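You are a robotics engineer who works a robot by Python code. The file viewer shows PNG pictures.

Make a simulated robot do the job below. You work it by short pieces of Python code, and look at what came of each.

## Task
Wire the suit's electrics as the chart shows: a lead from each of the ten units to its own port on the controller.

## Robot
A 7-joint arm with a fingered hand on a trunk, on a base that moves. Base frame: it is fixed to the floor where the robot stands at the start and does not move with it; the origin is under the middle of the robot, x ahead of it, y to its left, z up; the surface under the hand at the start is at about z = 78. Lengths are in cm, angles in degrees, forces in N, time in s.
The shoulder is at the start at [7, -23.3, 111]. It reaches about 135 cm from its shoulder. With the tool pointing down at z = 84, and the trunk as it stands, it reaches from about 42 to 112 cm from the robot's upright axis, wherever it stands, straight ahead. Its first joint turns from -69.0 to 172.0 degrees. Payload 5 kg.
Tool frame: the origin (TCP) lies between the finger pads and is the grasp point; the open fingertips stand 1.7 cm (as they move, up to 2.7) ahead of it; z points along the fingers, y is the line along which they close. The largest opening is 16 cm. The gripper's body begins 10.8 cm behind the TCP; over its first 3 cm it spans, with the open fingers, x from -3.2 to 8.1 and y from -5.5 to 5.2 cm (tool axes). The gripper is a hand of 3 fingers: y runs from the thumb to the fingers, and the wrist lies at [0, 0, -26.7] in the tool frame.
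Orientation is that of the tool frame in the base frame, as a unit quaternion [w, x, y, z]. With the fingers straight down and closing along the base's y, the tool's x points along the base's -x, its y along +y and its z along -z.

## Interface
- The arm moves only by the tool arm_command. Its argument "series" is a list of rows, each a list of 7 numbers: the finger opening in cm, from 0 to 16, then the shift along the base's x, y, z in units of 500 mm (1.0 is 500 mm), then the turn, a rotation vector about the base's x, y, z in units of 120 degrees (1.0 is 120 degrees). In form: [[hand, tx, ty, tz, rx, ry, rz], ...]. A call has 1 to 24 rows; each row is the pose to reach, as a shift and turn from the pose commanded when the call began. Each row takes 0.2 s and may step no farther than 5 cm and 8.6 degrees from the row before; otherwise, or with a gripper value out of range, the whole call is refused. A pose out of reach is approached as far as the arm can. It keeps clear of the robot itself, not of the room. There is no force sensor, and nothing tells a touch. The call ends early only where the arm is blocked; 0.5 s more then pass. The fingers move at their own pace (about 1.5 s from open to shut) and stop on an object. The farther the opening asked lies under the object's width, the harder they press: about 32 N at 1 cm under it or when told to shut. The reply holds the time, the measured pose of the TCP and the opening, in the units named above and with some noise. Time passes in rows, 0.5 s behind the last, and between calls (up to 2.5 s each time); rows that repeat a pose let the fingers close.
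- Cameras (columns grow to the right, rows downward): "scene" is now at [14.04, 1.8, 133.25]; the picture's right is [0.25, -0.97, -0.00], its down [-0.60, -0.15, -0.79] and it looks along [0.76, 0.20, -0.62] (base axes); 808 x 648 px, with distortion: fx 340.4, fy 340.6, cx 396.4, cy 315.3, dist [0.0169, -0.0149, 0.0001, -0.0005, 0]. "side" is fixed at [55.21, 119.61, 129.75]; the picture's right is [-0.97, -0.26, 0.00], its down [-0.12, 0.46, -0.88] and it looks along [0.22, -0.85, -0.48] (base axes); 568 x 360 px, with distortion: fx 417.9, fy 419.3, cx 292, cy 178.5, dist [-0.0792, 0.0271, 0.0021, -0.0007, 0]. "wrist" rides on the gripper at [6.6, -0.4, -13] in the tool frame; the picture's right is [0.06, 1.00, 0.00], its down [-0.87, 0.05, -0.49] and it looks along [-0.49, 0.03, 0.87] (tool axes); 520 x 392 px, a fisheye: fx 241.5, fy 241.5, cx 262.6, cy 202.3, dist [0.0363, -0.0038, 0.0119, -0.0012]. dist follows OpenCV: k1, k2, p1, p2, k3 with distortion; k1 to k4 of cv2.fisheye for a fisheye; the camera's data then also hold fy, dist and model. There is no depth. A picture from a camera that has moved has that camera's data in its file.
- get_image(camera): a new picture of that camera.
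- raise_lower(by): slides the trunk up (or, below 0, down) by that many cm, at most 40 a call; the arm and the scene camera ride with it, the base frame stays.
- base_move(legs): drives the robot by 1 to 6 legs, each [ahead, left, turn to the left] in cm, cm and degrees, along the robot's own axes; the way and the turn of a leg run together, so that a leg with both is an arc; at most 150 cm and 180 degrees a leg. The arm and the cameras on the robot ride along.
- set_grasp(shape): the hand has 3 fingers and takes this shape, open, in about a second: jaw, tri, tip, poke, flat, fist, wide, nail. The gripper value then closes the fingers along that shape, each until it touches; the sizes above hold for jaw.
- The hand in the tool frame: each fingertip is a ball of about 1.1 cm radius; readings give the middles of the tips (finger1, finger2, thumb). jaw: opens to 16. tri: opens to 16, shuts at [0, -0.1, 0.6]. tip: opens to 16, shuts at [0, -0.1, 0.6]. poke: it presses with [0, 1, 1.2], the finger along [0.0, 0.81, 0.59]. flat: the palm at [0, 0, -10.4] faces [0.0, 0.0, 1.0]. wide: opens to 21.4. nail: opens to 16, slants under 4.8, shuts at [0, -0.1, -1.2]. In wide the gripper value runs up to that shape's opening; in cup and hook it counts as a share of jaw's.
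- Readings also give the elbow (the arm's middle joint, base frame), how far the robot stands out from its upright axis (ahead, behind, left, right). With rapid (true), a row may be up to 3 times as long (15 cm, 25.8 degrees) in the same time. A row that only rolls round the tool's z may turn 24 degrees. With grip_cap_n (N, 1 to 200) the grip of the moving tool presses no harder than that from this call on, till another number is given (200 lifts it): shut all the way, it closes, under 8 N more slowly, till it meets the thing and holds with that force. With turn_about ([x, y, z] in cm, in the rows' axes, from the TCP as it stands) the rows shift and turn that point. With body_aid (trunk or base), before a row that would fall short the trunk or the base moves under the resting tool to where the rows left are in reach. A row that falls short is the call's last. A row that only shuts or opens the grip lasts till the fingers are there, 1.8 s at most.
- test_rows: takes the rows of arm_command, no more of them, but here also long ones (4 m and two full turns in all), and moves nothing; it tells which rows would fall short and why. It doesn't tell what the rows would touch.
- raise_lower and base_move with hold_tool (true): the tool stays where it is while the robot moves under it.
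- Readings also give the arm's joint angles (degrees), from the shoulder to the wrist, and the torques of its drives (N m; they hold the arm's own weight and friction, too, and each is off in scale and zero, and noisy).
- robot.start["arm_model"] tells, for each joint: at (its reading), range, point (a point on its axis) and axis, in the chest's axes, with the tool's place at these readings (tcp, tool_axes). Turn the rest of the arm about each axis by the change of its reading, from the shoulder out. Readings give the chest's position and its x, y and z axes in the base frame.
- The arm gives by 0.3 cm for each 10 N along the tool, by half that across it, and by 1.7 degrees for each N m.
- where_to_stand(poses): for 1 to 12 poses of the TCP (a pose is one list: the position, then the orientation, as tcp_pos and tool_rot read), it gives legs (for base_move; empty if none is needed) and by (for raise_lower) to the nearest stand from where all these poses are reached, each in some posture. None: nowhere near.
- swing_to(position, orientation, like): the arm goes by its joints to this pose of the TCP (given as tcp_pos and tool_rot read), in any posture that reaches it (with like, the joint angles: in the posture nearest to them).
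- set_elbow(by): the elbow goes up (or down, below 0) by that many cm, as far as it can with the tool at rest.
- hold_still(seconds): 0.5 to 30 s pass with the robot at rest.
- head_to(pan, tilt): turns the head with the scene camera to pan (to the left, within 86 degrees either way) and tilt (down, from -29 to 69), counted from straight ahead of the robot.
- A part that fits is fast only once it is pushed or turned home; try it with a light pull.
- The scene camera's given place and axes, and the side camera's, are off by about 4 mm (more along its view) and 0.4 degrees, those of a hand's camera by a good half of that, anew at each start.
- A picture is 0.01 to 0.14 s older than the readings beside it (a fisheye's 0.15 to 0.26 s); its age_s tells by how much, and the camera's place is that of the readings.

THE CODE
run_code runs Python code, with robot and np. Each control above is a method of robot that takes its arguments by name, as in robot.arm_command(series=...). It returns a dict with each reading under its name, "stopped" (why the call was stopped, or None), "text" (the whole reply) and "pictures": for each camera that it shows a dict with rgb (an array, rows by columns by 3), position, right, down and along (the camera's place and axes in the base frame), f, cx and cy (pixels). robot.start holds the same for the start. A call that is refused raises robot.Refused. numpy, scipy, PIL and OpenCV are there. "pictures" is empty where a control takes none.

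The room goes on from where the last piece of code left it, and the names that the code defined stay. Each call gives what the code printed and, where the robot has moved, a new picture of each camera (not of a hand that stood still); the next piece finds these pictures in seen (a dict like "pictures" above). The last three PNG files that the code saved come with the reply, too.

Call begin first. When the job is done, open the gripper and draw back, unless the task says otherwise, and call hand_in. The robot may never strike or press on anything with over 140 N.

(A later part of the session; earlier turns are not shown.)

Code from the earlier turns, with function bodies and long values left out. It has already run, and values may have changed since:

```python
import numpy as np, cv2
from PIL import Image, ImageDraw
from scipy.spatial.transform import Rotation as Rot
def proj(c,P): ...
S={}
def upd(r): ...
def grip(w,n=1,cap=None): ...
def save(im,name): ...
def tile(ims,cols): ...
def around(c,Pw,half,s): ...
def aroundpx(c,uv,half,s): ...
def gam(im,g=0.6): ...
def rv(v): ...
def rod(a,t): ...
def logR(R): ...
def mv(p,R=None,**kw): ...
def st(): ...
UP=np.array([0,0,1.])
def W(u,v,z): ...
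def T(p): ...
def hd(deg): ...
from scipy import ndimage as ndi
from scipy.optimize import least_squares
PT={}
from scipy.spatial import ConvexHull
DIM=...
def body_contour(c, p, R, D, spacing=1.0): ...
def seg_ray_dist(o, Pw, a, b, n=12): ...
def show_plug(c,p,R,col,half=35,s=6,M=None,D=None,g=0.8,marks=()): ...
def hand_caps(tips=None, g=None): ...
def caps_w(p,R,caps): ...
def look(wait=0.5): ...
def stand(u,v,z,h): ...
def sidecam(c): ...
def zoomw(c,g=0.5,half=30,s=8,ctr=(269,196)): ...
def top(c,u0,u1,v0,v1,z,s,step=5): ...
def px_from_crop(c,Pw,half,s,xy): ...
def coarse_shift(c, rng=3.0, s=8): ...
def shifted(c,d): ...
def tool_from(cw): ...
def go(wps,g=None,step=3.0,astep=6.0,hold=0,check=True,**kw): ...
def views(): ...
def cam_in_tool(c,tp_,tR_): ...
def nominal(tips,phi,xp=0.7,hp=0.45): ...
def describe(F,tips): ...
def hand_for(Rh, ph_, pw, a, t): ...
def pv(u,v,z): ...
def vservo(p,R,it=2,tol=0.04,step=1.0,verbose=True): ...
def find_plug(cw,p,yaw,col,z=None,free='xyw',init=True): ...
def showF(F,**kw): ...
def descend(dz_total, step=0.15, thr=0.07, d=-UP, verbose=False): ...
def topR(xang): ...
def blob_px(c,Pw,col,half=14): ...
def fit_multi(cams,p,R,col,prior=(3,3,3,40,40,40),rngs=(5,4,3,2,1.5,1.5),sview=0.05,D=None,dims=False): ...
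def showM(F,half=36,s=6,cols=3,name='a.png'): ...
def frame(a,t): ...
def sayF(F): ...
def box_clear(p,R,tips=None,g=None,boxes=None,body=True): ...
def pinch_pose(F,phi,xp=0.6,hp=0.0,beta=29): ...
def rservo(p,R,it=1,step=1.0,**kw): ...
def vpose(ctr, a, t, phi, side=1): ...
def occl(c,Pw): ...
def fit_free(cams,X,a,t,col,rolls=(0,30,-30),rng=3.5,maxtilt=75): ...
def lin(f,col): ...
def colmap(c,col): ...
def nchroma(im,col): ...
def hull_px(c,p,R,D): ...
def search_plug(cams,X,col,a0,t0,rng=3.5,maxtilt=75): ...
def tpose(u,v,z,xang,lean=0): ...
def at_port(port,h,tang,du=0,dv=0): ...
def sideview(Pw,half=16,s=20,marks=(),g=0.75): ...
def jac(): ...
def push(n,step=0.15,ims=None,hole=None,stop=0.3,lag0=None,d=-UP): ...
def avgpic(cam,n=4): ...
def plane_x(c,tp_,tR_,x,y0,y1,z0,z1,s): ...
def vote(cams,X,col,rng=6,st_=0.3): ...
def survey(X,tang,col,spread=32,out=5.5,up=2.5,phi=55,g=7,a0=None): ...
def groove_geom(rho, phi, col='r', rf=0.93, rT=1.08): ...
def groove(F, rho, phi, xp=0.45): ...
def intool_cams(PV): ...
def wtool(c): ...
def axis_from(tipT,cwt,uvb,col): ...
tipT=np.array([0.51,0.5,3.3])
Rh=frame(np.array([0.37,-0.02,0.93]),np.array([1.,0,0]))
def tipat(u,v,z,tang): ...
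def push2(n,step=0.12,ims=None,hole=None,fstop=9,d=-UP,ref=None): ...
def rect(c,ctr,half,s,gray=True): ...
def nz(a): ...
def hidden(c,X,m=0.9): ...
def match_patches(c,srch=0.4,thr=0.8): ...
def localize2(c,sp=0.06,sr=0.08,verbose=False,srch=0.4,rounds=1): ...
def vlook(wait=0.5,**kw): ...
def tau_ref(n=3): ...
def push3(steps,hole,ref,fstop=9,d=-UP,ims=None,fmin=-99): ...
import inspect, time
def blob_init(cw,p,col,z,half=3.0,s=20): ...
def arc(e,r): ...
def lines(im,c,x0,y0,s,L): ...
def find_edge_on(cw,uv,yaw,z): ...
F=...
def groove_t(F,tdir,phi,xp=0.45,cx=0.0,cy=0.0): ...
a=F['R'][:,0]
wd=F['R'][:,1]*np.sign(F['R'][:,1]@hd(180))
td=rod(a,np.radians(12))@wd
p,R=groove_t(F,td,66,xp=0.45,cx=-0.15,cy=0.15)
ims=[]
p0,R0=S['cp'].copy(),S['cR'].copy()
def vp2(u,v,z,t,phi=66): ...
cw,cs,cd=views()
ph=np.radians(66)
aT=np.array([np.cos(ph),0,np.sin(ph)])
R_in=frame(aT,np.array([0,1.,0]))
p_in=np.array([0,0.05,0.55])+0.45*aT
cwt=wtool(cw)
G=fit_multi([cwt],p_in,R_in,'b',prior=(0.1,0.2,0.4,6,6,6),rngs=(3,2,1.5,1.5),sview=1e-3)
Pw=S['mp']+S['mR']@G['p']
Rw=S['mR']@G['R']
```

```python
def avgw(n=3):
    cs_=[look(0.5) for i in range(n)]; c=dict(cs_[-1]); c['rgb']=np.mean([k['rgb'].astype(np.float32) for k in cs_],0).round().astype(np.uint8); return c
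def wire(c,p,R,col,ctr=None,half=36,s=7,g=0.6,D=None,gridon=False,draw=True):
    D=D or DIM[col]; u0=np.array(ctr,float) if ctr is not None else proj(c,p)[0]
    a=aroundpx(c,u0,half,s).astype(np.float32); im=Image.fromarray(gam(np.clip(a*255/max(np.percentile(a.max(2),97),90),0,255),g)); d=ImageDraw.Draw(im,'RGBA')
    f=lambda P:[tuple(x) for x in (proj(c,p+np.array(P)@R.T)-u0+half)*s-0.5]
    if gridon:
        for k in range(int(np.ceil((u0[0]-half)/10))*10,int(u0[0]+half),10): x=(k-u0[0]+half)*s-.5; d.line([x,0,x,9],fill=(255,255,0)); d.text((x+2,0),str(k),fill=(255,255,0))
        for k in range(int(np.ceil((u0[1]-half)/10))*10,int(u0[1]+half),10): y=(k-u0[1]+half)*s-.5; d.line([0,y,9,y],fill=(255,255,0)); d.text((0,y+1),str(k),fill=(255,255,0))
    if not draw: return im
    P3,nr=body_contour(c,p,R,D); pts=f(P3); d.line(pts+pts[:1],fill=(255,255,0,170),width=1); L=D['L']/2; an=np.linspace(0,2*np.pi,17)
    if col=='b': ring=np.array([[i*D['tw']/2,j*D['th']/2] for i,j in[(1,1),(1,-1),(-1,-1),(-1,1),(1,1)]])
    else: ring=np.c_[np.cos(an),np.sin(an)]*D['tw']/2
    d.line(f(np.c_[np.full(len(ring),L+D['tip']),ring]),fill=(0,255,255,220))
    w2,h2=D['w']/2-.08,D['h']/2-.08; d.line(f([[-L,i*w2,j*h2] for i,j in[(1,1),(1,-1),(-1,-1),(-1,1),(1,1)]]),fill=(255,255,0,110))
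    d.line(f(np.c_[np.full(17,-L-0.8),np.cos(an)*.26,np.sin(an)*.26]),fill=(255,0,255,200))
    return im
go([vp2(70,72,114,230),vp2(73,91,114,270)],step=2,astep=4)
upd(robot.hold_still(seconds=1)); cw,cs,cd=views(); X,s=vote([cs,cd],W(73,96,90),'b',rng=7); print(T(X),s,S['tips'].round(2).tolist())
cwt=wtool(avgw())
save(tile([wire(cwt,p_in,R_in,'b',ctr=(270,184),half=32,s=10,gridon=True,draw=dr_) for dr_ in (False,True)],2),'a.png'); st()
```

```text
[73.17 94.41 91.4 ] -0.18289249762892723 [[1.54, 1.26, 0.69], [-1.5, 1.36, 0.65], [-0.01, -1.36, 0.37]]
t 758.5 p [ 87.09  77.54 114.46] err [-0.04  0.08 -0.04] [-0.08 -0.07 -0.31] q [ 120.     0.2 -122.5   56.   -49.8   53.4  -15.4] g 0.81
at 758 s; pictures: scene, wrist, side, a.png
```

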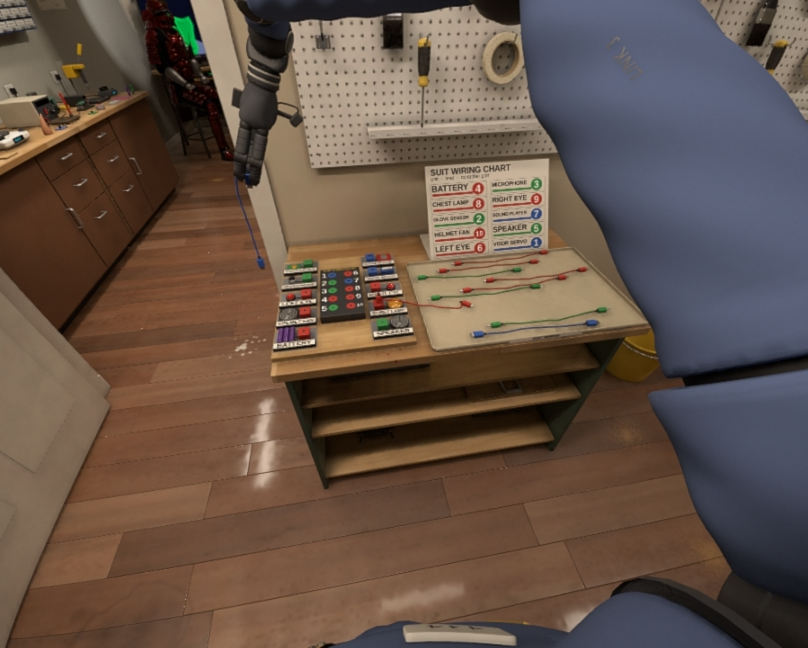

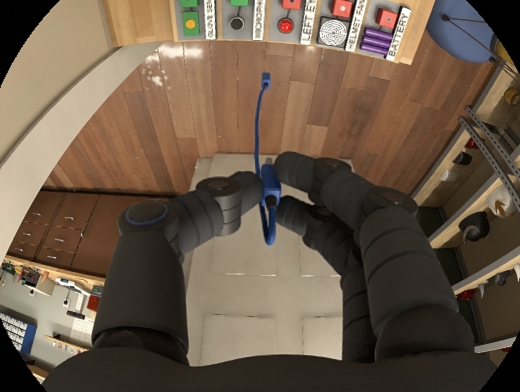

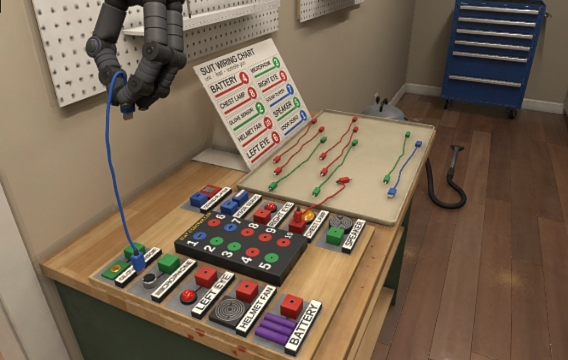

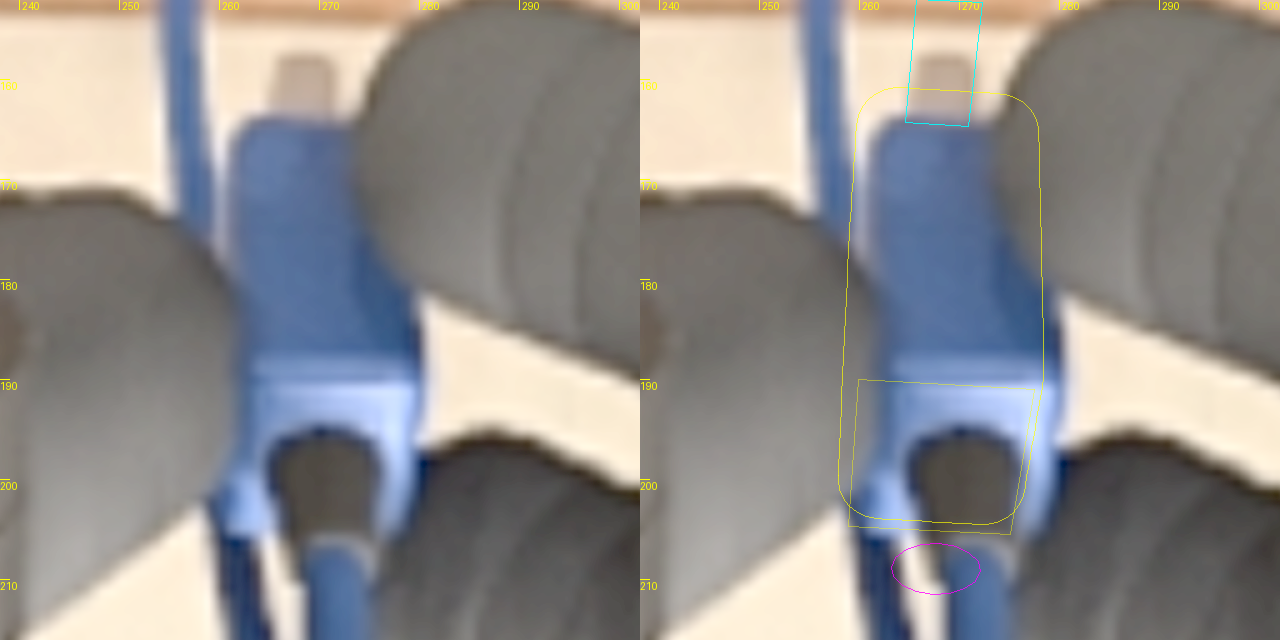

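```python
src=r'''
for k_ in DIM: DIM[k_].setdefault('b0',0.34); DIM[k_].setdefault('b1',0.24); DIM[k_].setdefault('bl',0.8); DIM[k_].setdefault('tr',{'r':0.1,'g':0.12,'b':0.05}[k_])
AN=np.linspace(0,2*np.pi,20,endpoint=False); CS=np.c_[np.cos(AN),np.sin(AN)]
SG=np.array([[i,j,k] for i in(-1,1) for j in(-1,1) for k in(-1,1)],float)
def sdf_parts(Q,D,col):
    L=D['L']/2; h=np.array([D['L'],D['w'],D['h']])/2-D['rad']; d=np.abs(Q)-h
    s0=np.linalg.norm(np.maximum(d,0),axis=-1)+np.minimum(d.max(-1),0)-D['rad']; x=Q[...,0]; r=np.hypot(Q[...,1],Q[...,2])
    ax=np.maximum(L-0.1-x,x-L-D['tip'])
    s1=np.maximum(ax,np.maximum(np.abs(Q[...,1])-D['tw']/2,np.abs(Q[...,2])-D['th']/2) if col=='b' else r-D['tw']/2)
    s2=np.maximum(np.maximum(x+L-0.1,-L-D['bl']-x),r-(D['b0']+(D['b1']-D['b0'])*np.clip((-L-x)/D['bl'],0,1)))
    return s0,s1,s2
def part_pts(eye,D,col):
    L=D['L']/2; v=-eye/np.linalg.norm(eye); e1=np.cross(v,[0.3,0.5,0.81]); e1/=np.linalg.norm(e1); e2=np.cross(v,e1); disc=CS[:,:1]*e1+CS[:,1:]*e2
    body=((SG*(np.array([D['L'],D['w'],D['h']])/2-D['rad']))[:,None]+D['rad']*disc).reshape(-1,3); tr=D['tr']
    if col=='b': ring=SG[:4,1:]*[D['tw']/2-tr,D['th']/2-tr]
    else: ring=CS*(D['tw']/2-tr)
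    tip=np.r_[np.c_[np.full(len(ring),L-0.2),ring],np.c_[np.full(len(ring),L+D['tip']-tr),ring]]; tip=(tip[:,None]+tr*disc[::2]).reshape(-1,3)
    boot=np.r_[np.c_[np.full(20,-L),CS*D['b0']],np.c_[np.full(20,-L-D['bl']),CS*D['b1']]]
    return body,tip,boot
def contours(c,p,R,D,col,spacing=0.8,fm=1.0):
    eye=R.T@(c['position']-p); P=[];N=[];Lb=[]; L=D['L']/2; px=np.linalg.norm(eye)/c['f']
    for k,pts in enumerate(part_pts(eye,D,col)):
        uv=proj(c,p+pts@R.T); hv=ConvexHull(uv).vertices; hv=np.r_[hv,hv[0]]
        seg=np.linalg.norm(np.diff(uv[hv],axis=0),axis=1); cum=np.r_[0,np.cumsum(seg)]
        ss=np.arange(0,cum[-1],spacing); j=np.clip(np.searchsorted(cum,ss,side='right')-1,0,len(seg)-1); f=(ss-cum[j])/np.maximum(seg[j],1e-9)
        Q=pts[hv[j]]*(1-f[:,None])+pts[hv[j+1]]*f[:,None]; d=uv[hv[j+1]]-uv[hv[j]]; d/=np.linalg.norm(d,axis=1)[:,None]
        dv=eye-Q; dv/=np.linalg.norm(dv,axis=1)[:,None]; sd=sdf_parts(Q[:,None]+dv[:,None]*np.arange(0.1,4,0.12)[None,:,None],D,col); ok=np.ones(len(Q),bool)
        for m in range(3):
            if m!=k: ok&=sd[m].min(1)>(0.5*px if (k,m)!=(2,0) else 0.0)
        if k==2 and eye[0]<0: ok&=~((Q[:,0]<-L-D['bl']+0.05))
        if k==0 and eye[0]<0: ok&=seg_ray_dist(eye,Q,np.array([-L-D['bl'],0,0]),np.array([-L-D['bl']-1.0,0,0]),5)>0.25
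        P.append(Q[ok]); N.append(np.stack([d[:,1],-d[:,0]],1)[ok]); Lb+=[k]*ok.sum()
    P=np.concatenate(P); N=np.concatenate(N); Lb=np.array(Lb); Pw=p+P@R.T; uv=proj(c,Pw); h,w=c['rgb'].shape[:2]
    ok=(uv[:,0]>5)&(uv[:,0]<w-5)&(uv[:,1]>5)&(uv[:,1]<h-5)
    if 'tp' in c:
        for a,b,r in caps_w(c['tp'],c['tR'],hand_caps(c['tips'])): ok&=seg_ray_dist(c['position'],Pw,a,b,8)>r+fm*px
    return P[ok],N[ok],Lb[ok]
def gimg(c):
    if 'gi' not in c:
        f=np.sqrt(c['rgb'].astype(np.float32)+8)*16; y=f.mean(2,keepdims=True); f=y+(f-y)*2.2
        c['gi']=[np.stack([ndi.gaussian_filter(f[...,k],0.6,order=o) for k in range(3)],-1) for o in((0,1),(1,0))]
    return c['gi']
def ograd(c,uv,n):
    gx,gy=gimg(c); sh=uv.shape[:-1]; m=uv.reshape(-1,2).astype(np.float32); k=len(m); pad=(-k)%1000; m=np.r_[m,np.zeros((pad,2),np.float32)].reshape(-1,1000,2)
    a=cv2.remap(gx,m,None,cv2.INTER_CUBIC).reshape(-1,3)[:k].reshape(sh+(3,)); b=cv2.remap(gy,m,None,cv2.INTER_CUBIC).reshape(-1,3)[:k].reshape(sh+(3,))
    gn=np.sqrt(((a*n[...,:1]+b*n[...,1:])**2).mean(-1)); gt=np.sqrt(((b*n[...,:1]-a*n[...,1:])**2).mean(-1))
    return np.maximum(gn-0.7*gt,0)
WL=np.array([1,2.0,1.0])
def escore(cams,CT,ps,Rs):
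    tot=np.zeros(len(ps))
    for c,(P,N,Lb) in zip(cams,CT):
        if len(P)==0: continue
        Pw=ps[:,None]+np.einsum('kij,nj->kni',Rs,P); uv=proj(c,Pw.reshape(-1,3)).reshape(len(ps),-1,2); g=ograd(c,uv,N[None])
        tot+=(g/(g+7)*WL[Lb]).sum(1)
    return tot
def emeas(c,p,R,D,col,rng):
    P,N,Lb=contours(c,p,R,D,col)
    if len(P)==0: return P,N,np.zeros((0,2)),np.zeros(0),Lb
    uv=proj(c,p+P@R.T); ts=np.arange(-rng-.25,rng+.26,0.25); g=ograd(c,uv[:,None]+ts[None,:,None]*N[:,None],N[:,None])
    k=(g*np.exp(-0.3*(ts/rng)**2))[:,1:-1].argmax(1)+1; i=np.arange(len(k))
    for _ in range(2): k=np.clip(k+(g[i,np.minimum(k+1,len(ts)-1)]>g[i,k])*1-(g[i,k-1]>g[i,k])*1,1,len(ts)-2)
    y0,y1,y2=g[i,k-1],g[i,k],g[i,k+1]; off=ts[k]+0.25*np.clip(0.5*(y0-y2)/np.minimum(y0-2*y1+y2,-1e-6),-1,1); ok=(y1>2.5)&(y1>=y0)&(y1>=y2)
    return P[ok],N[ok],(uv+off[:,None]*N)[ok],np.sqrt(y1/(y1+7))[ok],Lb[ok]
DK=['L','w','h','tip','tw','th','bl','b0','b1']
def morph(P,Lb,D,D2,col):
    Q=P.copy(); dL=(D2['L']-D['L'])/2; b=Lb==0; t=Lb==1; o=Lb==2
    Q[b]=P[b]*np.array([D2[k]/D[k] for k in 'Lwh'])
    Q[t,0]=D2['L']/2+(P[t,0]-D['L']/2)*D2['tip']/D['tip']; Q[t,1]*=D2['tw']/D['tw']; Q[t,2]*=(D2['th']/D['th'] if col=='b' else D2['tw']/D['tw'])
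    f=(-P[o,0]-D['L']/2)/D['bl']; Q[o,0]=-D2['L']/2-f*D2['bl']; Q[o,1:]*=((D2['b0']*(1-f)+D2['b1']*f)/(D['b0']*(1-f)+D['b1']*f))[:,None]
    return Q
def erefine(cams,p,R,col,p0,R0,sig,sv,rngs=(2,1.5,1.25,1.0),D=None,dims=False,extra=None):
    D=dict(D or DIM[col]); nv=len(cams); dv=np.zeros((nv,3)); sv=np.broadcast_to(np.maximum(sv,1e-4),(nv,)); nd=9 if dims else 0
    for rng in rngs:
        M=[emeas(c,p+dv[i],R,D,col,rng) for i,c in enumerate(cams)]
        def res(x):
            pp=p+x[:3]; RR=R@rv(np.radians(x[3:6])); d=x[6:6+3*nv].reshape(nv,3); out=[]; D2=dict(D)
            if dims: D2.update({k:D[k]+x[-9+i] for i,k in enumerate(DK)})
            for i,(c,(P,N,uv,w,Lb)) in enumerate(zip(cams,M)):
                if len(P)==0: continue
                r=((proj(c,pp+d[i]+(morph(P,Lb,D,D2,col) if dims else P)@RR.T)-uv)*N).sum(1)/0.3
                out.append(np.sign(r)*np.sqrt(2*np.log1p(r*r/2))*0.55*w)
            out.append(np.r_[pp-p0,np.degrees(logR(R0.T@RR))]/sig); out.append((d/sv[:,None]).ravel())
            if dims: out.append([(D2[k]-DIM[col][k])/0.12 for k in DK])
            if extra: out.append(extra(pp,RR))
            return np.concatenate(out)
        s=least_squares(res,np.r_[np.zeros(6),dv.ravel(),np.zeros(nd)],x_scale=np.r_[.1,.1,.1,3,3,3,np.repeat(sv,3),np.full(nd,.05)],max_nfev=15); x=s.x
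        p=p+x[:3]; R=R@rv(np.radians(x[3:6])); dv=x[6:6+3*nv].reshape(nv,3)
        if dims: D.update({k:float(D[k]+x[-9+i]) for i,k in enumerate(DK)})
    n=sum(len(m[0]) for m in M); sc=sum(escore([c],[contours(c,p+d,R,D,col)],(p+d)[None],R[None])[0] for c,d in zip(cams,dv))
    pr=np.sum((np.r_[p-p0,np.degrees(logR(R0.T@R))]/sig)**2)+(np.sum(np.square(extra(p,R))) if extra else 0)
    return dict(p=p,R=R,D=D,n=[len(m[0]) for m in M],rms=float(np.sqrt(np.mean((s.fun[:n]/0.55*0.3)**2))) if n else 9,sd=np.sqrt(np.diag(np.linalg.inv(s.jac.T@s.jac)))[:6],M=M,col=col,dv=dv,cams=cams,score=sc-pr,bias=0)
def efit(cams,p0,R0,col,sig,sv=0.0,ns=4,extra=None,seed=0,D=None):
    sig=np.array(sig,float); rs=np.random.RandomState(seed); out=[]; D=D or DIM[col]
    for k in range(ns):
        x=rs.randn(6)*0.6*(k>0); sd=np.ones(6)*(1.0 if k==0 else 0.7)
        for it in range(7):
            CT=[contours(c,p0+x[:3]*sig[:3],R0@rv(np.radians(x[3:]*sig[3:])),D,col,1.2) for c in cams]
            Xs=x+rs.randn(500,6)*sd; Xs[0]=x; ps=p0+Xs[:,:3]*sig[:3]; Rs=R0@Rot.from_rotvec(np.radians(Xs[:,3:]*sig[3:])).as_matrix()
            sc=escore(cams,CT,ps,Rs)-0.5*(Xs**2).sum(1); o=np.argsort(-sc)[:25]; x=0.5*(Xs[o].mean(0)+Xs[o[0]]); sd=np.maximum(Xs[o].std(0),sd*0.55)
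        out.append(erefine(cams,p0+x[:3]*sig[:3],R0@rv(np.radians(x[3:]*sig[3:])),col,p0,R0,sig,sv,extra=extra,D=D))
    out.sort(key=lambda F:-F['score']); out[0]['alt']=[(round(F['score'],1),round(float(np.linalg.norm(F['p']-out[0]['p'])),2),round(float(np.degrees(np.linalg.norm(logR(F['R'].T@out[0]['R'])))),1)) for F in out]
    return out[0]
def eshow(c,p,R,col,D=None,half=32,s=7,ctr=None,marks=(),g=0.7):
    D=D or DIM[col]; u0=np.array(ctr,float) if ctr is not None else proj(c,p+R[:,0]*0.1)[0]
    a=aroundpx(c,u0,half,s).astype(np.float32); im=Image.fromarray(gam(np.clip(a*255/max(np.percentile(a.max(2),97),90),0,255),g)); d=ImageDraw.Draw(im)
    P,N,Lb=contours(c,p,R,D,col,spacing=max(0.5,7/s))
    if len(P):
        for (x,y),l in zip((proj(c,p+P@R.T)-u0+half)*s-0.5,Lb): d.rectangle([x-.5,y-.5,x+.5,y+.5],fill=[(255,255,0),(0,255,255),(255,0,255)][l])
    for m in marks:
        x,y=(proj(c,m)[0]-u0+half)*s-.5; d.line([x-5,y,x+5,y],fill=(0,255,0)); d.line([x,y-5,x,y+5],fill=(0,255,0))
    return im
def eshowF(F,size=400): 
    out=[]
    for c,d in zip(F['cams'],F['dv']):
        half=max(10,int(c['f']/np.linalg.norm(c['position']-F['p'])*2.4)); out.append(eshow(c,F['p']+d,F['R'],F['col'],F['D'],half=half,s=size/2/half))
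    return out
'''
open('lib15.py','w').write(src); exec(src)
t0=time.time()
F2=erefine(F['cams'],F['p'],F['R'],'b',F['p'],F['R'],np.array([1,1,1,20,20,20.]),0.06,dims=True,rngs=(2,1.5,1.5,1.2,1.0)); print(F2['D'],F2['rms'],F2['n'],T(F2['R'].T))
G=efit([cwt],p_in,R_in,'b',(0.08,0.15,0.3,6,8,5)); print(G['p'],G['R'].T,G['n'],G['rms'],G['sd'],G['alt'],time.time()-t0)
save(tile(eshowF(F2)+eshowF(G),4),'a.png')
```

```text
{'L': 2.5290935630078915, 'w': 1.5726161227054323, 'h': 1.2528859079391428, 'rad': 0.26, 'tip': 0.9656876128091911, 'tw': 1.2885557388320548, 'th': 0.45139578891099114, 'b0': 0.4106537262759503, 'b1': 0.29038078202860307, 'bl': 0.7321348539083998, 'tr': 0.05} 0.1618417143789113 [162, 153, 139] [[-0.57  0.12 -0.81]
 [-0.78 -0.38  0.49]
 [-0.24  0.92  0.31]]
[0.12 0.13 0.77] [[ 0.26 -0.04  0.96]
 [ 0.96  0.01 -0.26]
 [ 0.    1.    0.05]] [128] 0.22858400835462586 [0.04 0.01 0.08 1.05 0.3  0.55] [(np.float64(105.1), 0.0, 0.0), (np.float64(104.2), 0.0, 0.0), (np.float64(104.1), 0.0, 0.1), (np.float64(97.1), 0.31, 8.7)] 4.849685192108154
at 758 s; pictures: a.png
```

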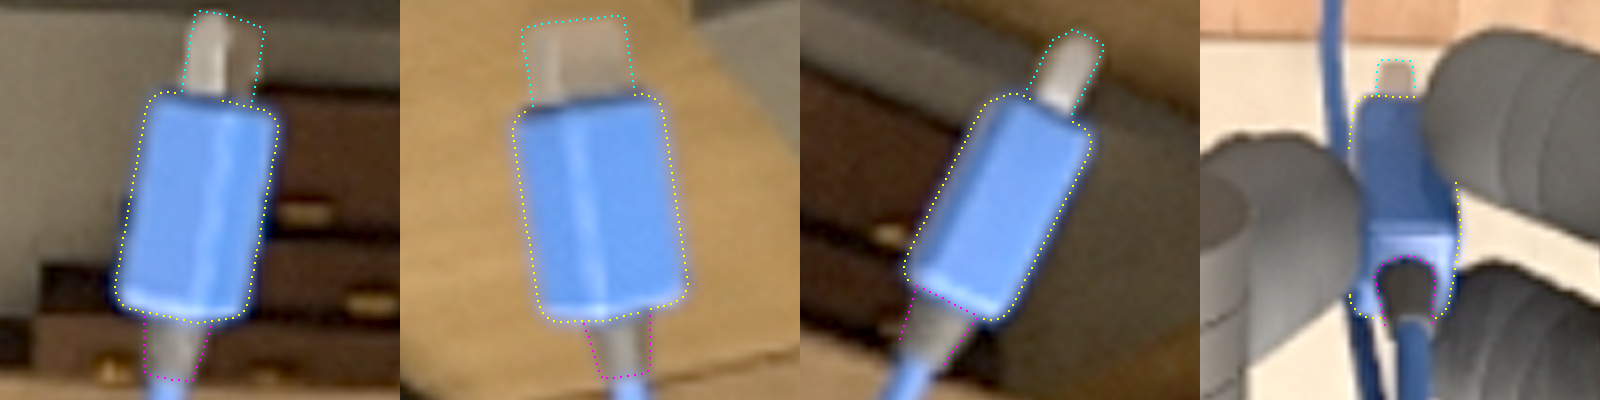

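```python
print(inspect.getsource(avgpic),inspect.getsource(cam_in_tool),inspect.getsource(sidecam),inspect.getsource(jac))
DIM['b'].update(L=2.5,w=1.58,h=1.2,tip=0.97,tw=1.22,th=0.45,b0=0.37,b1=0.26,bl=0.76)
for k_ in 'rg': DIM[k_].update(b0=0.37,b1=0.26,bl=0.76)
G=efit([cwt],G['p'],G['R'],'b',(0.08,0.15,0.3,6,8,5),ns=2); print(G['p'],G['R'].T,G['alt'])
def set_inhand(G):
    global tipT,Rh,GH
    GH=G; a=G['R'][:,0]; D=DIM[G['col']]; tipT=G['p']+a*(D['L']/2+D['tip'])
    t=G['R'][:,1]*np.sign(G['R'][0,1]) if G['col']=='b' else np.array([1.,0,0])
    Rh=frame(a,t); print(' tipT',tipT,'axis',a,'t',Rh[:,2])
set_inhand(G)
TB=-90+0.43
go([tipat(73,93,111,TB),tipat(73,93,95,TB)],step=1.5)
go([tipat(73,88,95.5,TB),tipat(73,82,94,TB),tipat(73,76,90,TB),at_port('p7',2.0,TB)],step=1.2)
cw=vservo(*at_port('p7',2.0,TB),it=1)
cw,cs,cd=views(); X,s=vote([cs,cd],W(73,95,76),'b',rng=6); print(T(X),s); st()
save(tile([zoomw(cw,ctr=(270,170),half=45,s=5),sideview(W(*PT['p7'])+UP*2,half=22,s=10),around(cd,X,45,5)],3),'a.png')
```

```text
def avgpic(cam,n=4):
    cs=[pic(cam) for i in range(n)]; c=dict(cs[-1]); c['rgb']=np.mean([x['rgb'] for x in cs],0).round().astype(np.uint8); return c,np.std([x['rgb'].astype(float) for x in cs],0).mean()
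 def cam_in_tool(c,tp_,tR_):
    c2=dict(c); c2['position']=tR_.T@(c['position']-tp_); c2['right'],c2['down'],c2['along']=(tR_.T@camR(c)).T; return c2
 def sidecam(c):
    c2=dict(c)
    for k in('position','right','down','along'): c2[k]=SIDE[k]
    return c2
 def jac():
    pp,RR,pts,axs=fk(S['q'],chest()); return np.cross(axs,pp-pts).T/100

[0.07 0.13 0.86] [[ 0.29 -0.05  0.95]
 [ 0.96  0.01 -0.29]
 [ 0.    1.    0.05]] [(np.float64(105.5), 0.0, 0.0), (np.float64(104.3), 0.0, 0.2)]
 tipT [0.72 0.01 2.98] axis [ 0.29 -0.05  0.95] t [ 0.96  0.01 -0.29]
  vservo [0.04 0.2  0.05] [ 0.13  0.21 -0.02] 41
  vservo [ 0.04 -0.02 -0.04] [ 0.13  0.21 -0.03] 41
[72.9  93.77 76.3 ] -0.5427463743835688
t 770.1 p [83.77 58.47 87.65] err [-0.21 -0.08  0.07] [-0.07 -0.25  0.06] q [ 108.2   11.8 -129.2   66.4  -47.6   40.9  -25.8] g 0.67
at 770 s; pictures: scene, wrist, side, a.png
```

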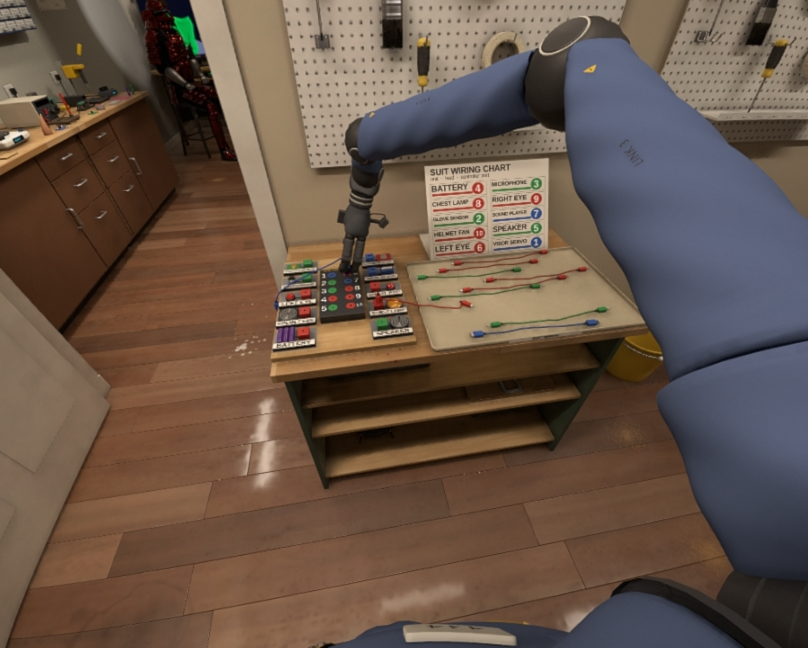

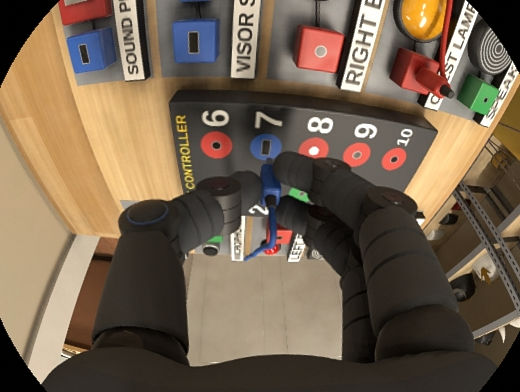

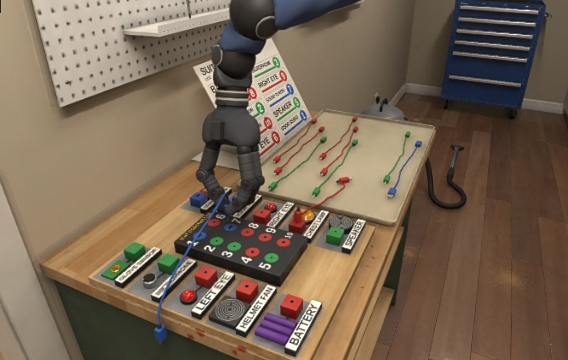

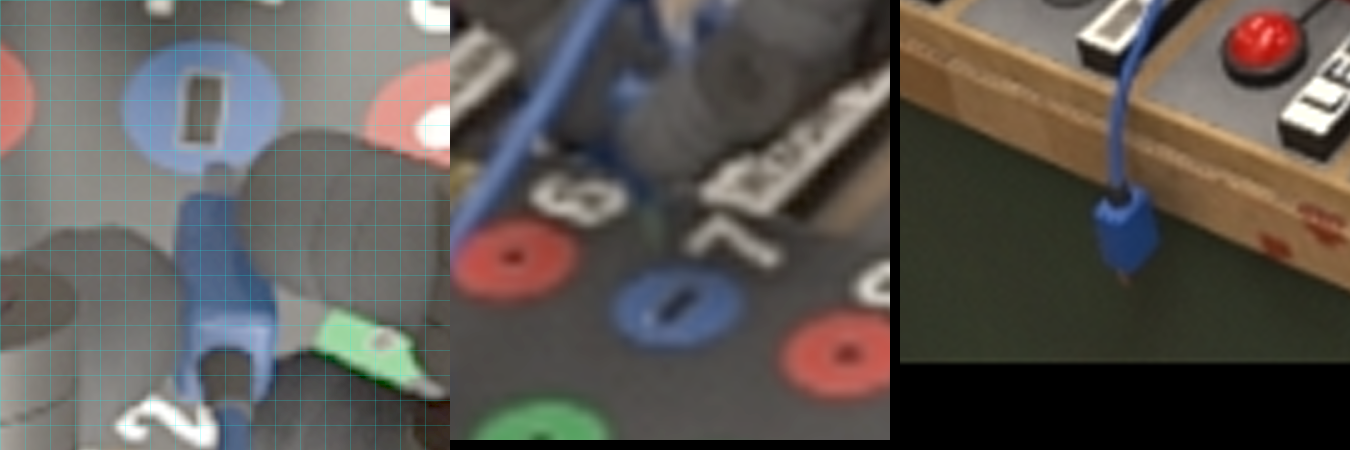

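```python
def side_t(n=1):
    cd=sidecam(avgpic('side',n)[0]); c=cam_in_tool(cd,S['vp'],S['vR']); c['tp']=np.zeros(3); c['tR']=np.eye(3); c['tips']=S['tips']; return c
def toT(Pw): return S['vR'].T@(Pw-S['vp'])
def refit(cw,port,extra=(),sig=(0.08,0.08,0.15,3,3,3),apply=True,name='a.png'):
    cams=[wtool(cw),side_t()]+list(extra); G=efit(cams,GH['p'],GH['R'],GH['col'],sig,sv=[0,0.04]+[0]*len(extra),ns=2)
    print(' fit',G['p'],G['R'][:,0],G['n'],'rms %.2f'%G['rms'],G['sd'],G['alt'],'dv',G['dv'][1])
    if apply: set_inhand(G)
    h=[toT(W(*PT[port]))]
    save(tile([eshow(cams[0],G['p'],G['R'],G['col'],half=38,s=7,ctr=(270,176),marks=h),eshow(cams[1],G['p']+G['dv'][1],G['R'],G['col'],half=19,s=14,marks=h,ctr=proj(cams[1],tipT)[0]-[0,5])],2),name)
    return G
print(avgpic('side',3)[1])
cw=vservo(*at_port('p7',0.5,TB),it=1)
G=refit(cw,'p7',extra=[cwt],apply=False); print(S['tips'].round(2).tolist())
```

```text
0.5726761741445314
  vservo [-0.04  0.02  0.11] [ 0.17  0.2  -0.05] 39
  vservo [-0.01  0.04 -0.01] [ 0.16  0.19 -0.04] 39
 fit [-0.    0.15  1.02] [ 0.29 -0.04  0.96] [115, 23, 120] rms 0.25 [0.02 0.01 0.05 0.86 0.23 0.42] [(np.float64(209.8), 0.0, 0.0), (np.float64(209.7), 0.01, 0.0)] dv [0.   0.01 0.  ]
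[[1.54, 1.26, 0.69], [-1.5, 1.36, 0.65], [-0.01, -1.36, 0.37]]
at 773 s; pictures: scene, wrist, side, a.png
```

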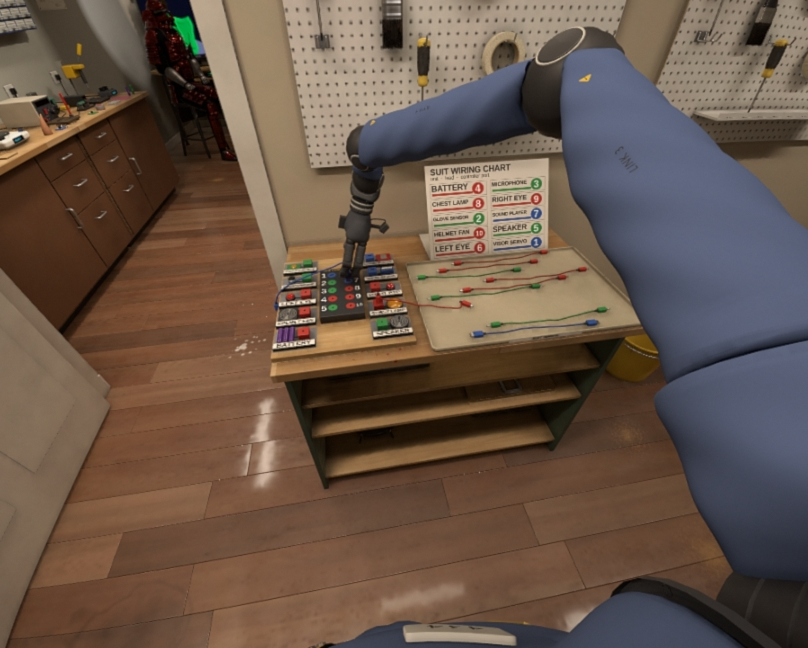

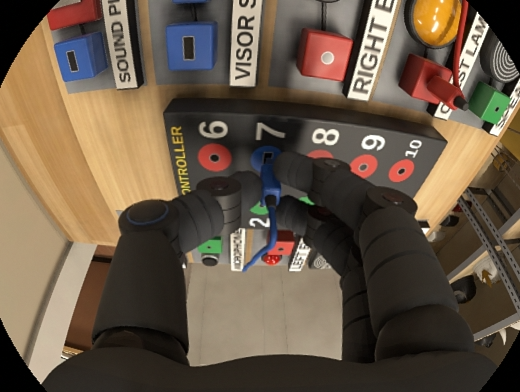

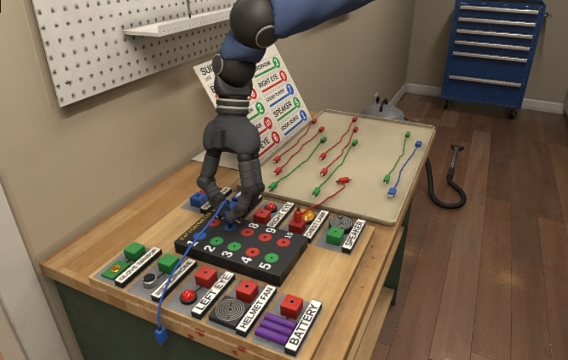

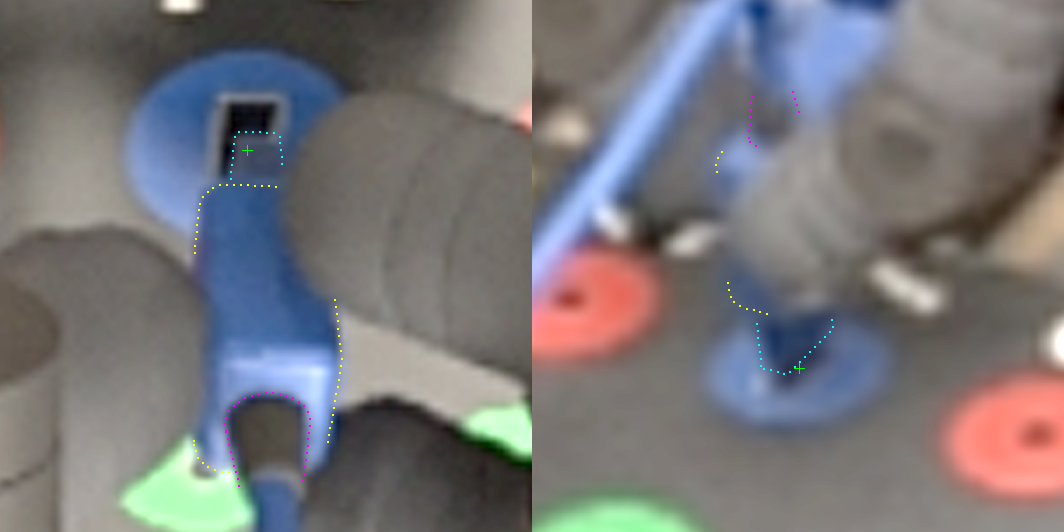

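```python
set_inhand(G)
cw=vservo(*at_port('p7',0.25,TB),it=2,tol=0.03)
ref=tau_ref(); hole=W(*PT['p7']); ims=[zoomw(cw,ctr=(272,172),half=28,s=6)]
def push3(steps,hole,ref,fstop=9,d=-UP,ims=None,fmin=-99):
    J=jac(); out=[]
    for step in steps:
        mv(S['cp']+d*step); taus=[S['r']['joint torques']]; cw=vlook(); taus.append(S['r']['joint torques'])
        dt=np.mean(taus,0)-ref; fz=-(J[2]@dt)/(J[2]@J[2])
        tw=S['vp']+S['vR']@tipT; lag=T(S['vp']-(S['cp']-S['off']))
        print('  tip-hole',T(tw-hole),'lag',lag,'Fz %.1f'%fz,S['tips'][:,1],cw['nl']); out.append((T(tw-hole),lag,fz)); S['cw']=cw
        if ims is not None: ims.append(aroundpx(cw,(271,176),30,6))
        if fz>fstop or fz<fmin: break
    return out
ims=[aroundpx(cw,(271,176),30,6)]
o=push3([0.15,0.15,0.15,0.15,0.15],hole,ref,fstop=6,ims=ims); save(gam(tile(ims,3),0.55),'a.png')
```

```text
tipT [0.63 0.07 3.14] axis [ 0.29 -0.04  0.96] t [ 0.96  0.01 -0.28]
  vservo [ 0.02 -0.03 -0.04] [ 0.33  0.21 -0.02] 39
  vservo [ 0.03 -0.03 -0.03] [ 0.34  0.21 -0.02] 40
  vservo [ 0.02 -0.03 -0.03] [ 0.34  0.21 -0.02] 40
  tip-hole [0.02 0.02 0.04] lag [ 0.04  0.   -0.09] Fz 0.4 [ 1.26  1.36 -1.36] 39
  tip-hole [-0.04 -0.03 -0.06] lag [-0.03 -0.05 -0.04] Fz 0.8 [ 1.26  1.36 -1.36] 39
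  tip-hole [ 0.    0.01 -0.19] lag [ 0.02 -0.01 -0.02] Fz 2.9 [ 1.16  1.51 -1.28] 40
  tip-hole [ 0.01  0.04 -0.27] lag [0.02 0.02 0.05] Fz 4.9 [ 1.1   1.51 -1.28] 39
  tip-hole [ 0.03  0.04 -0.29] lag [0.04 0.02 0.18] Fz 6.1 [ 1.1   1.51 -1.28] 40
at 782 s; pictures: scene, wrist, side, a.png
```

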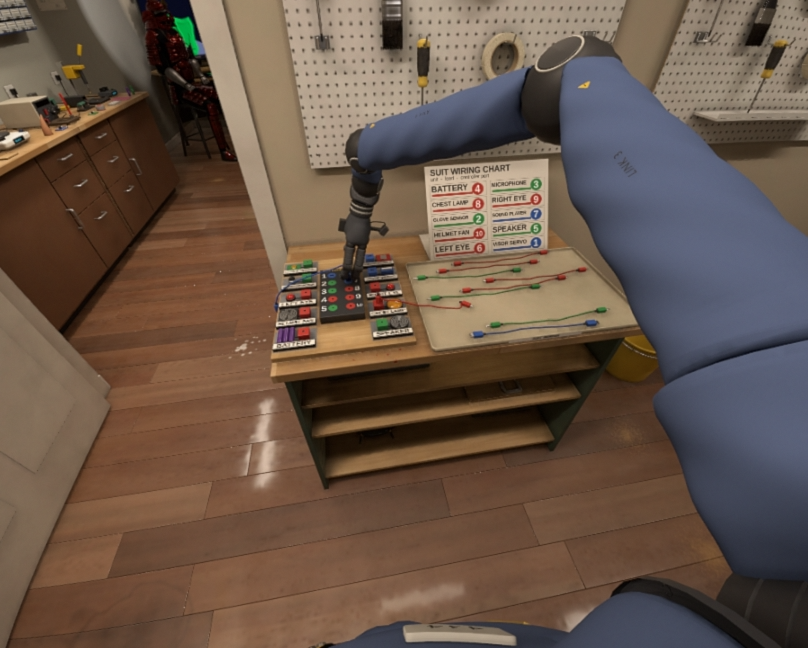

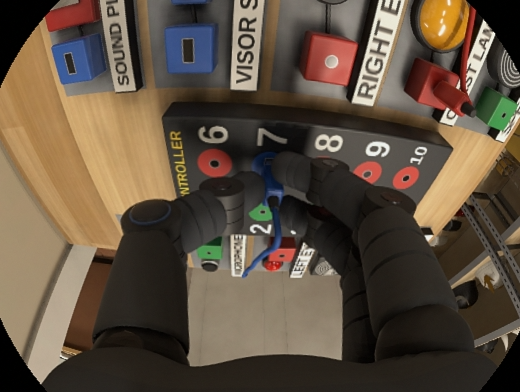

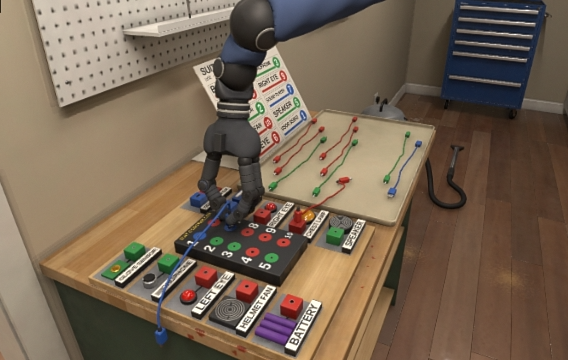

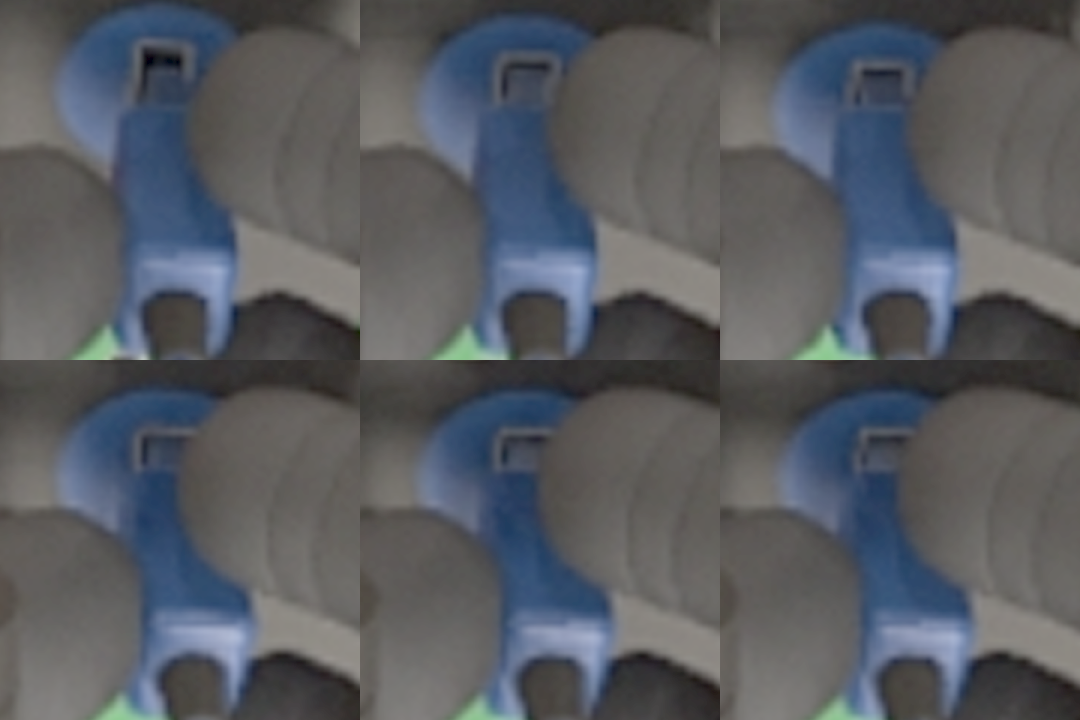

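```python
cw=vlook(); c3=avgw(3); c3['tips']=S['tips']
G2=efit([wtool(c3)],GH['p'],GH['R'],'b',(0.1,0.15,0.15,8,4,6),ns=4); print(G2['p'],G2['R'].T,G2['alt'],G2['sd']); print(S['tips'])
Rw=S['vR']@G2['R']; tw=S['vp']+S['vR']@(G2['p']+G2['R'][:,0]*2.22); print('axes',T(Rw.T),'tip',T(tw-hole))
ct=side_t(3); h=[toT(hole)]
save(tile([eshow(wtool(c3),G2['p'],G2['R'],'b',half=32,s=9,ctr=(271,180),marks=h),wire(c3,G2['p'],G2['R'],'b',ctr=(271,180),half=32,s=9,draw=False),eshow(ct,G2['p'],G2['R'],'b',half=18,s=16,marks=h,ctr=proj(ct,tipT)[0]-[0,5])],3),'a.png')
```

```text
[-0.01  0.2   0.98] [[ 0.31 -0.12  0.94]
 [ 0.95  0.05 -0.3 ]
 [-0.01  0.99  0.13]] [(np.float64(83.1), 0.0, 0.0), (np.float64(82.3), 0.01, 0.0), (np.float64(82.3), 0.0, 0.0), (np.float64(82.3), 0.0, 0.0)] [0.04 0.01 0.08 1.56 0.41 0.57]
[[ 1.5   1.1   0.57]
 [-1.5   1.51  0.61]
 [-0.02 -1.28  0.45]]
axes [[ 0.09 -0.03 -1.  ]
 [-0.02 -1.    0.03]
 [-1.    0.02 -0.09]] tip [ 0.16 -0.02 -0.24]
at 785 s; pictures: scene, wrist, side, a.png
```

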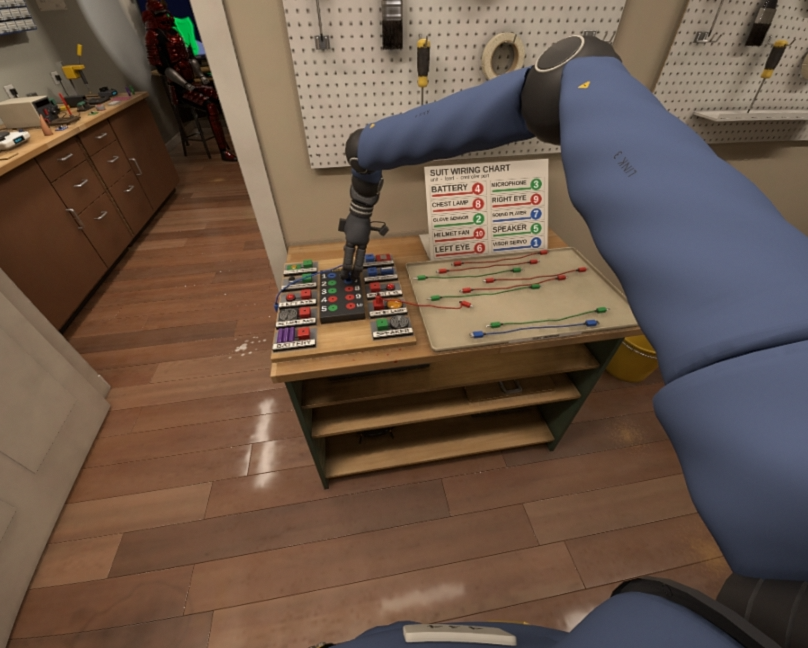

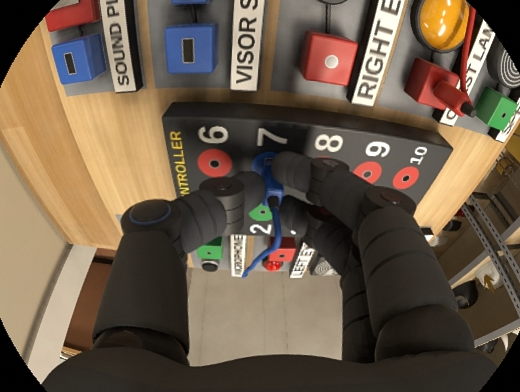

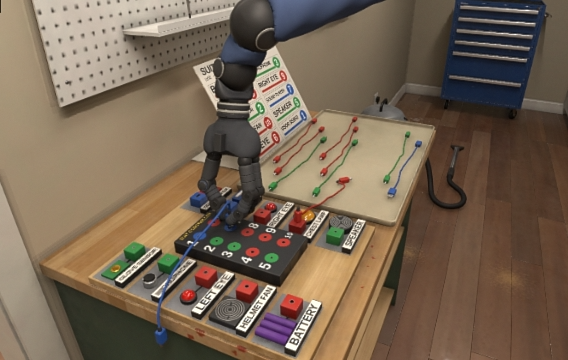

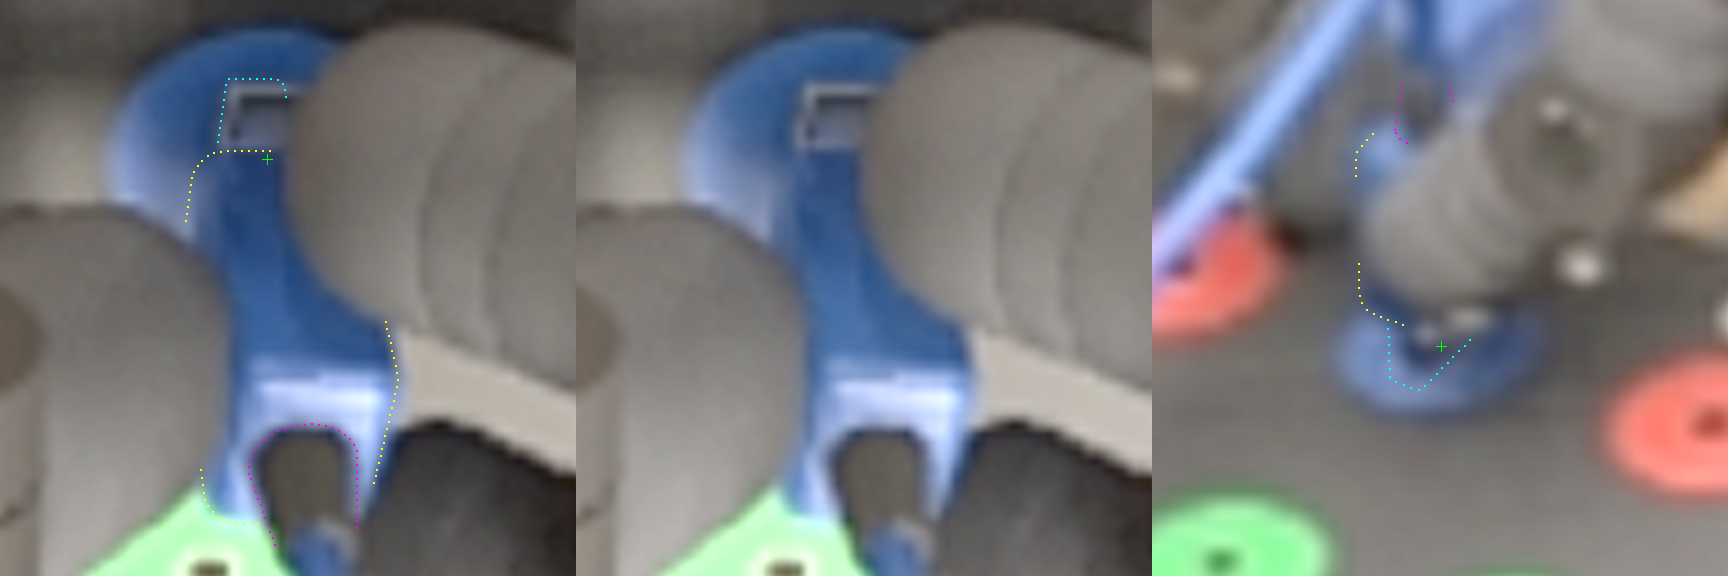

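```python
ims=[]
o=push3([0.15]*5,hole,ref,fstop=20,d=UP,ims=ims)
mv(S['cp']+UP*2.5); cw=vlook(); c3=avgw(2); print(S['tips'])
G2=efit([wtool(c3)],GH['p'],GH['R'],'b',(0.08,0.15,0.15,8,3,6),ns=4); print(G2['p'],G2['R'].T,G2['alt'],G2['sd'])
save(tile([gam(i,0.55) for i in ims]+[eshow(wtool(c3),G2['p'],G2['R'],'b',half=30,s=6,ctr=(271,180))],3),'a.png')
```

```text
tip-hole [ 0.04 -0.   -0.27] lag [ 0.05 -0.02  0.05] Fz 4.5 [ 1.1   1.51 -1.28] 39
  tip-hole [ 0.05  0.01 -0.25] lag [ 0.06 -0.   -0.08] Fz 1.7 [ 1.1   1.51 -1.28] 39
  tip-hole [ 0.01  0.06 -0.06] lag [ 0.02  0.05 -0.03] Fz 0.2 [ 1.1   1.51 -1.28] 38
  tip-hole [0.04 0.1  0.09] lag [ 0.05  0.09 -0.04] Fz 1.0 [ 1.22  1.42 -1.28] 39
  tip-hole [0.05 0.04 0.23] lag [ 0.06  0.02 -0.05] Fz -0.1 [ 1.22  1.42 -1.31] 40
[[ 1.48  1.22  0.6 ]
 [-1.46  1.42  0.62]
 [-0.01 -1.31  0.41]]
[-0.05  0.24  1.12] [[ 0.28 -0.04  0.96]
 [ 0.96  0.07 -0.28]
 [-0.06  1.    0.06]] [(np.float64(81.6), 0.0, 0.0), (np.float64(81.4), 0.0, 0.2), (np.float64(81.4), 0.0, 0.1), (np.float64(81.3), 0.0, 0.2)] [0.04 0.01 0.08 1.58 0.35 0.71]
at 792 s; pictures: scene, wrist, side, a.png
```

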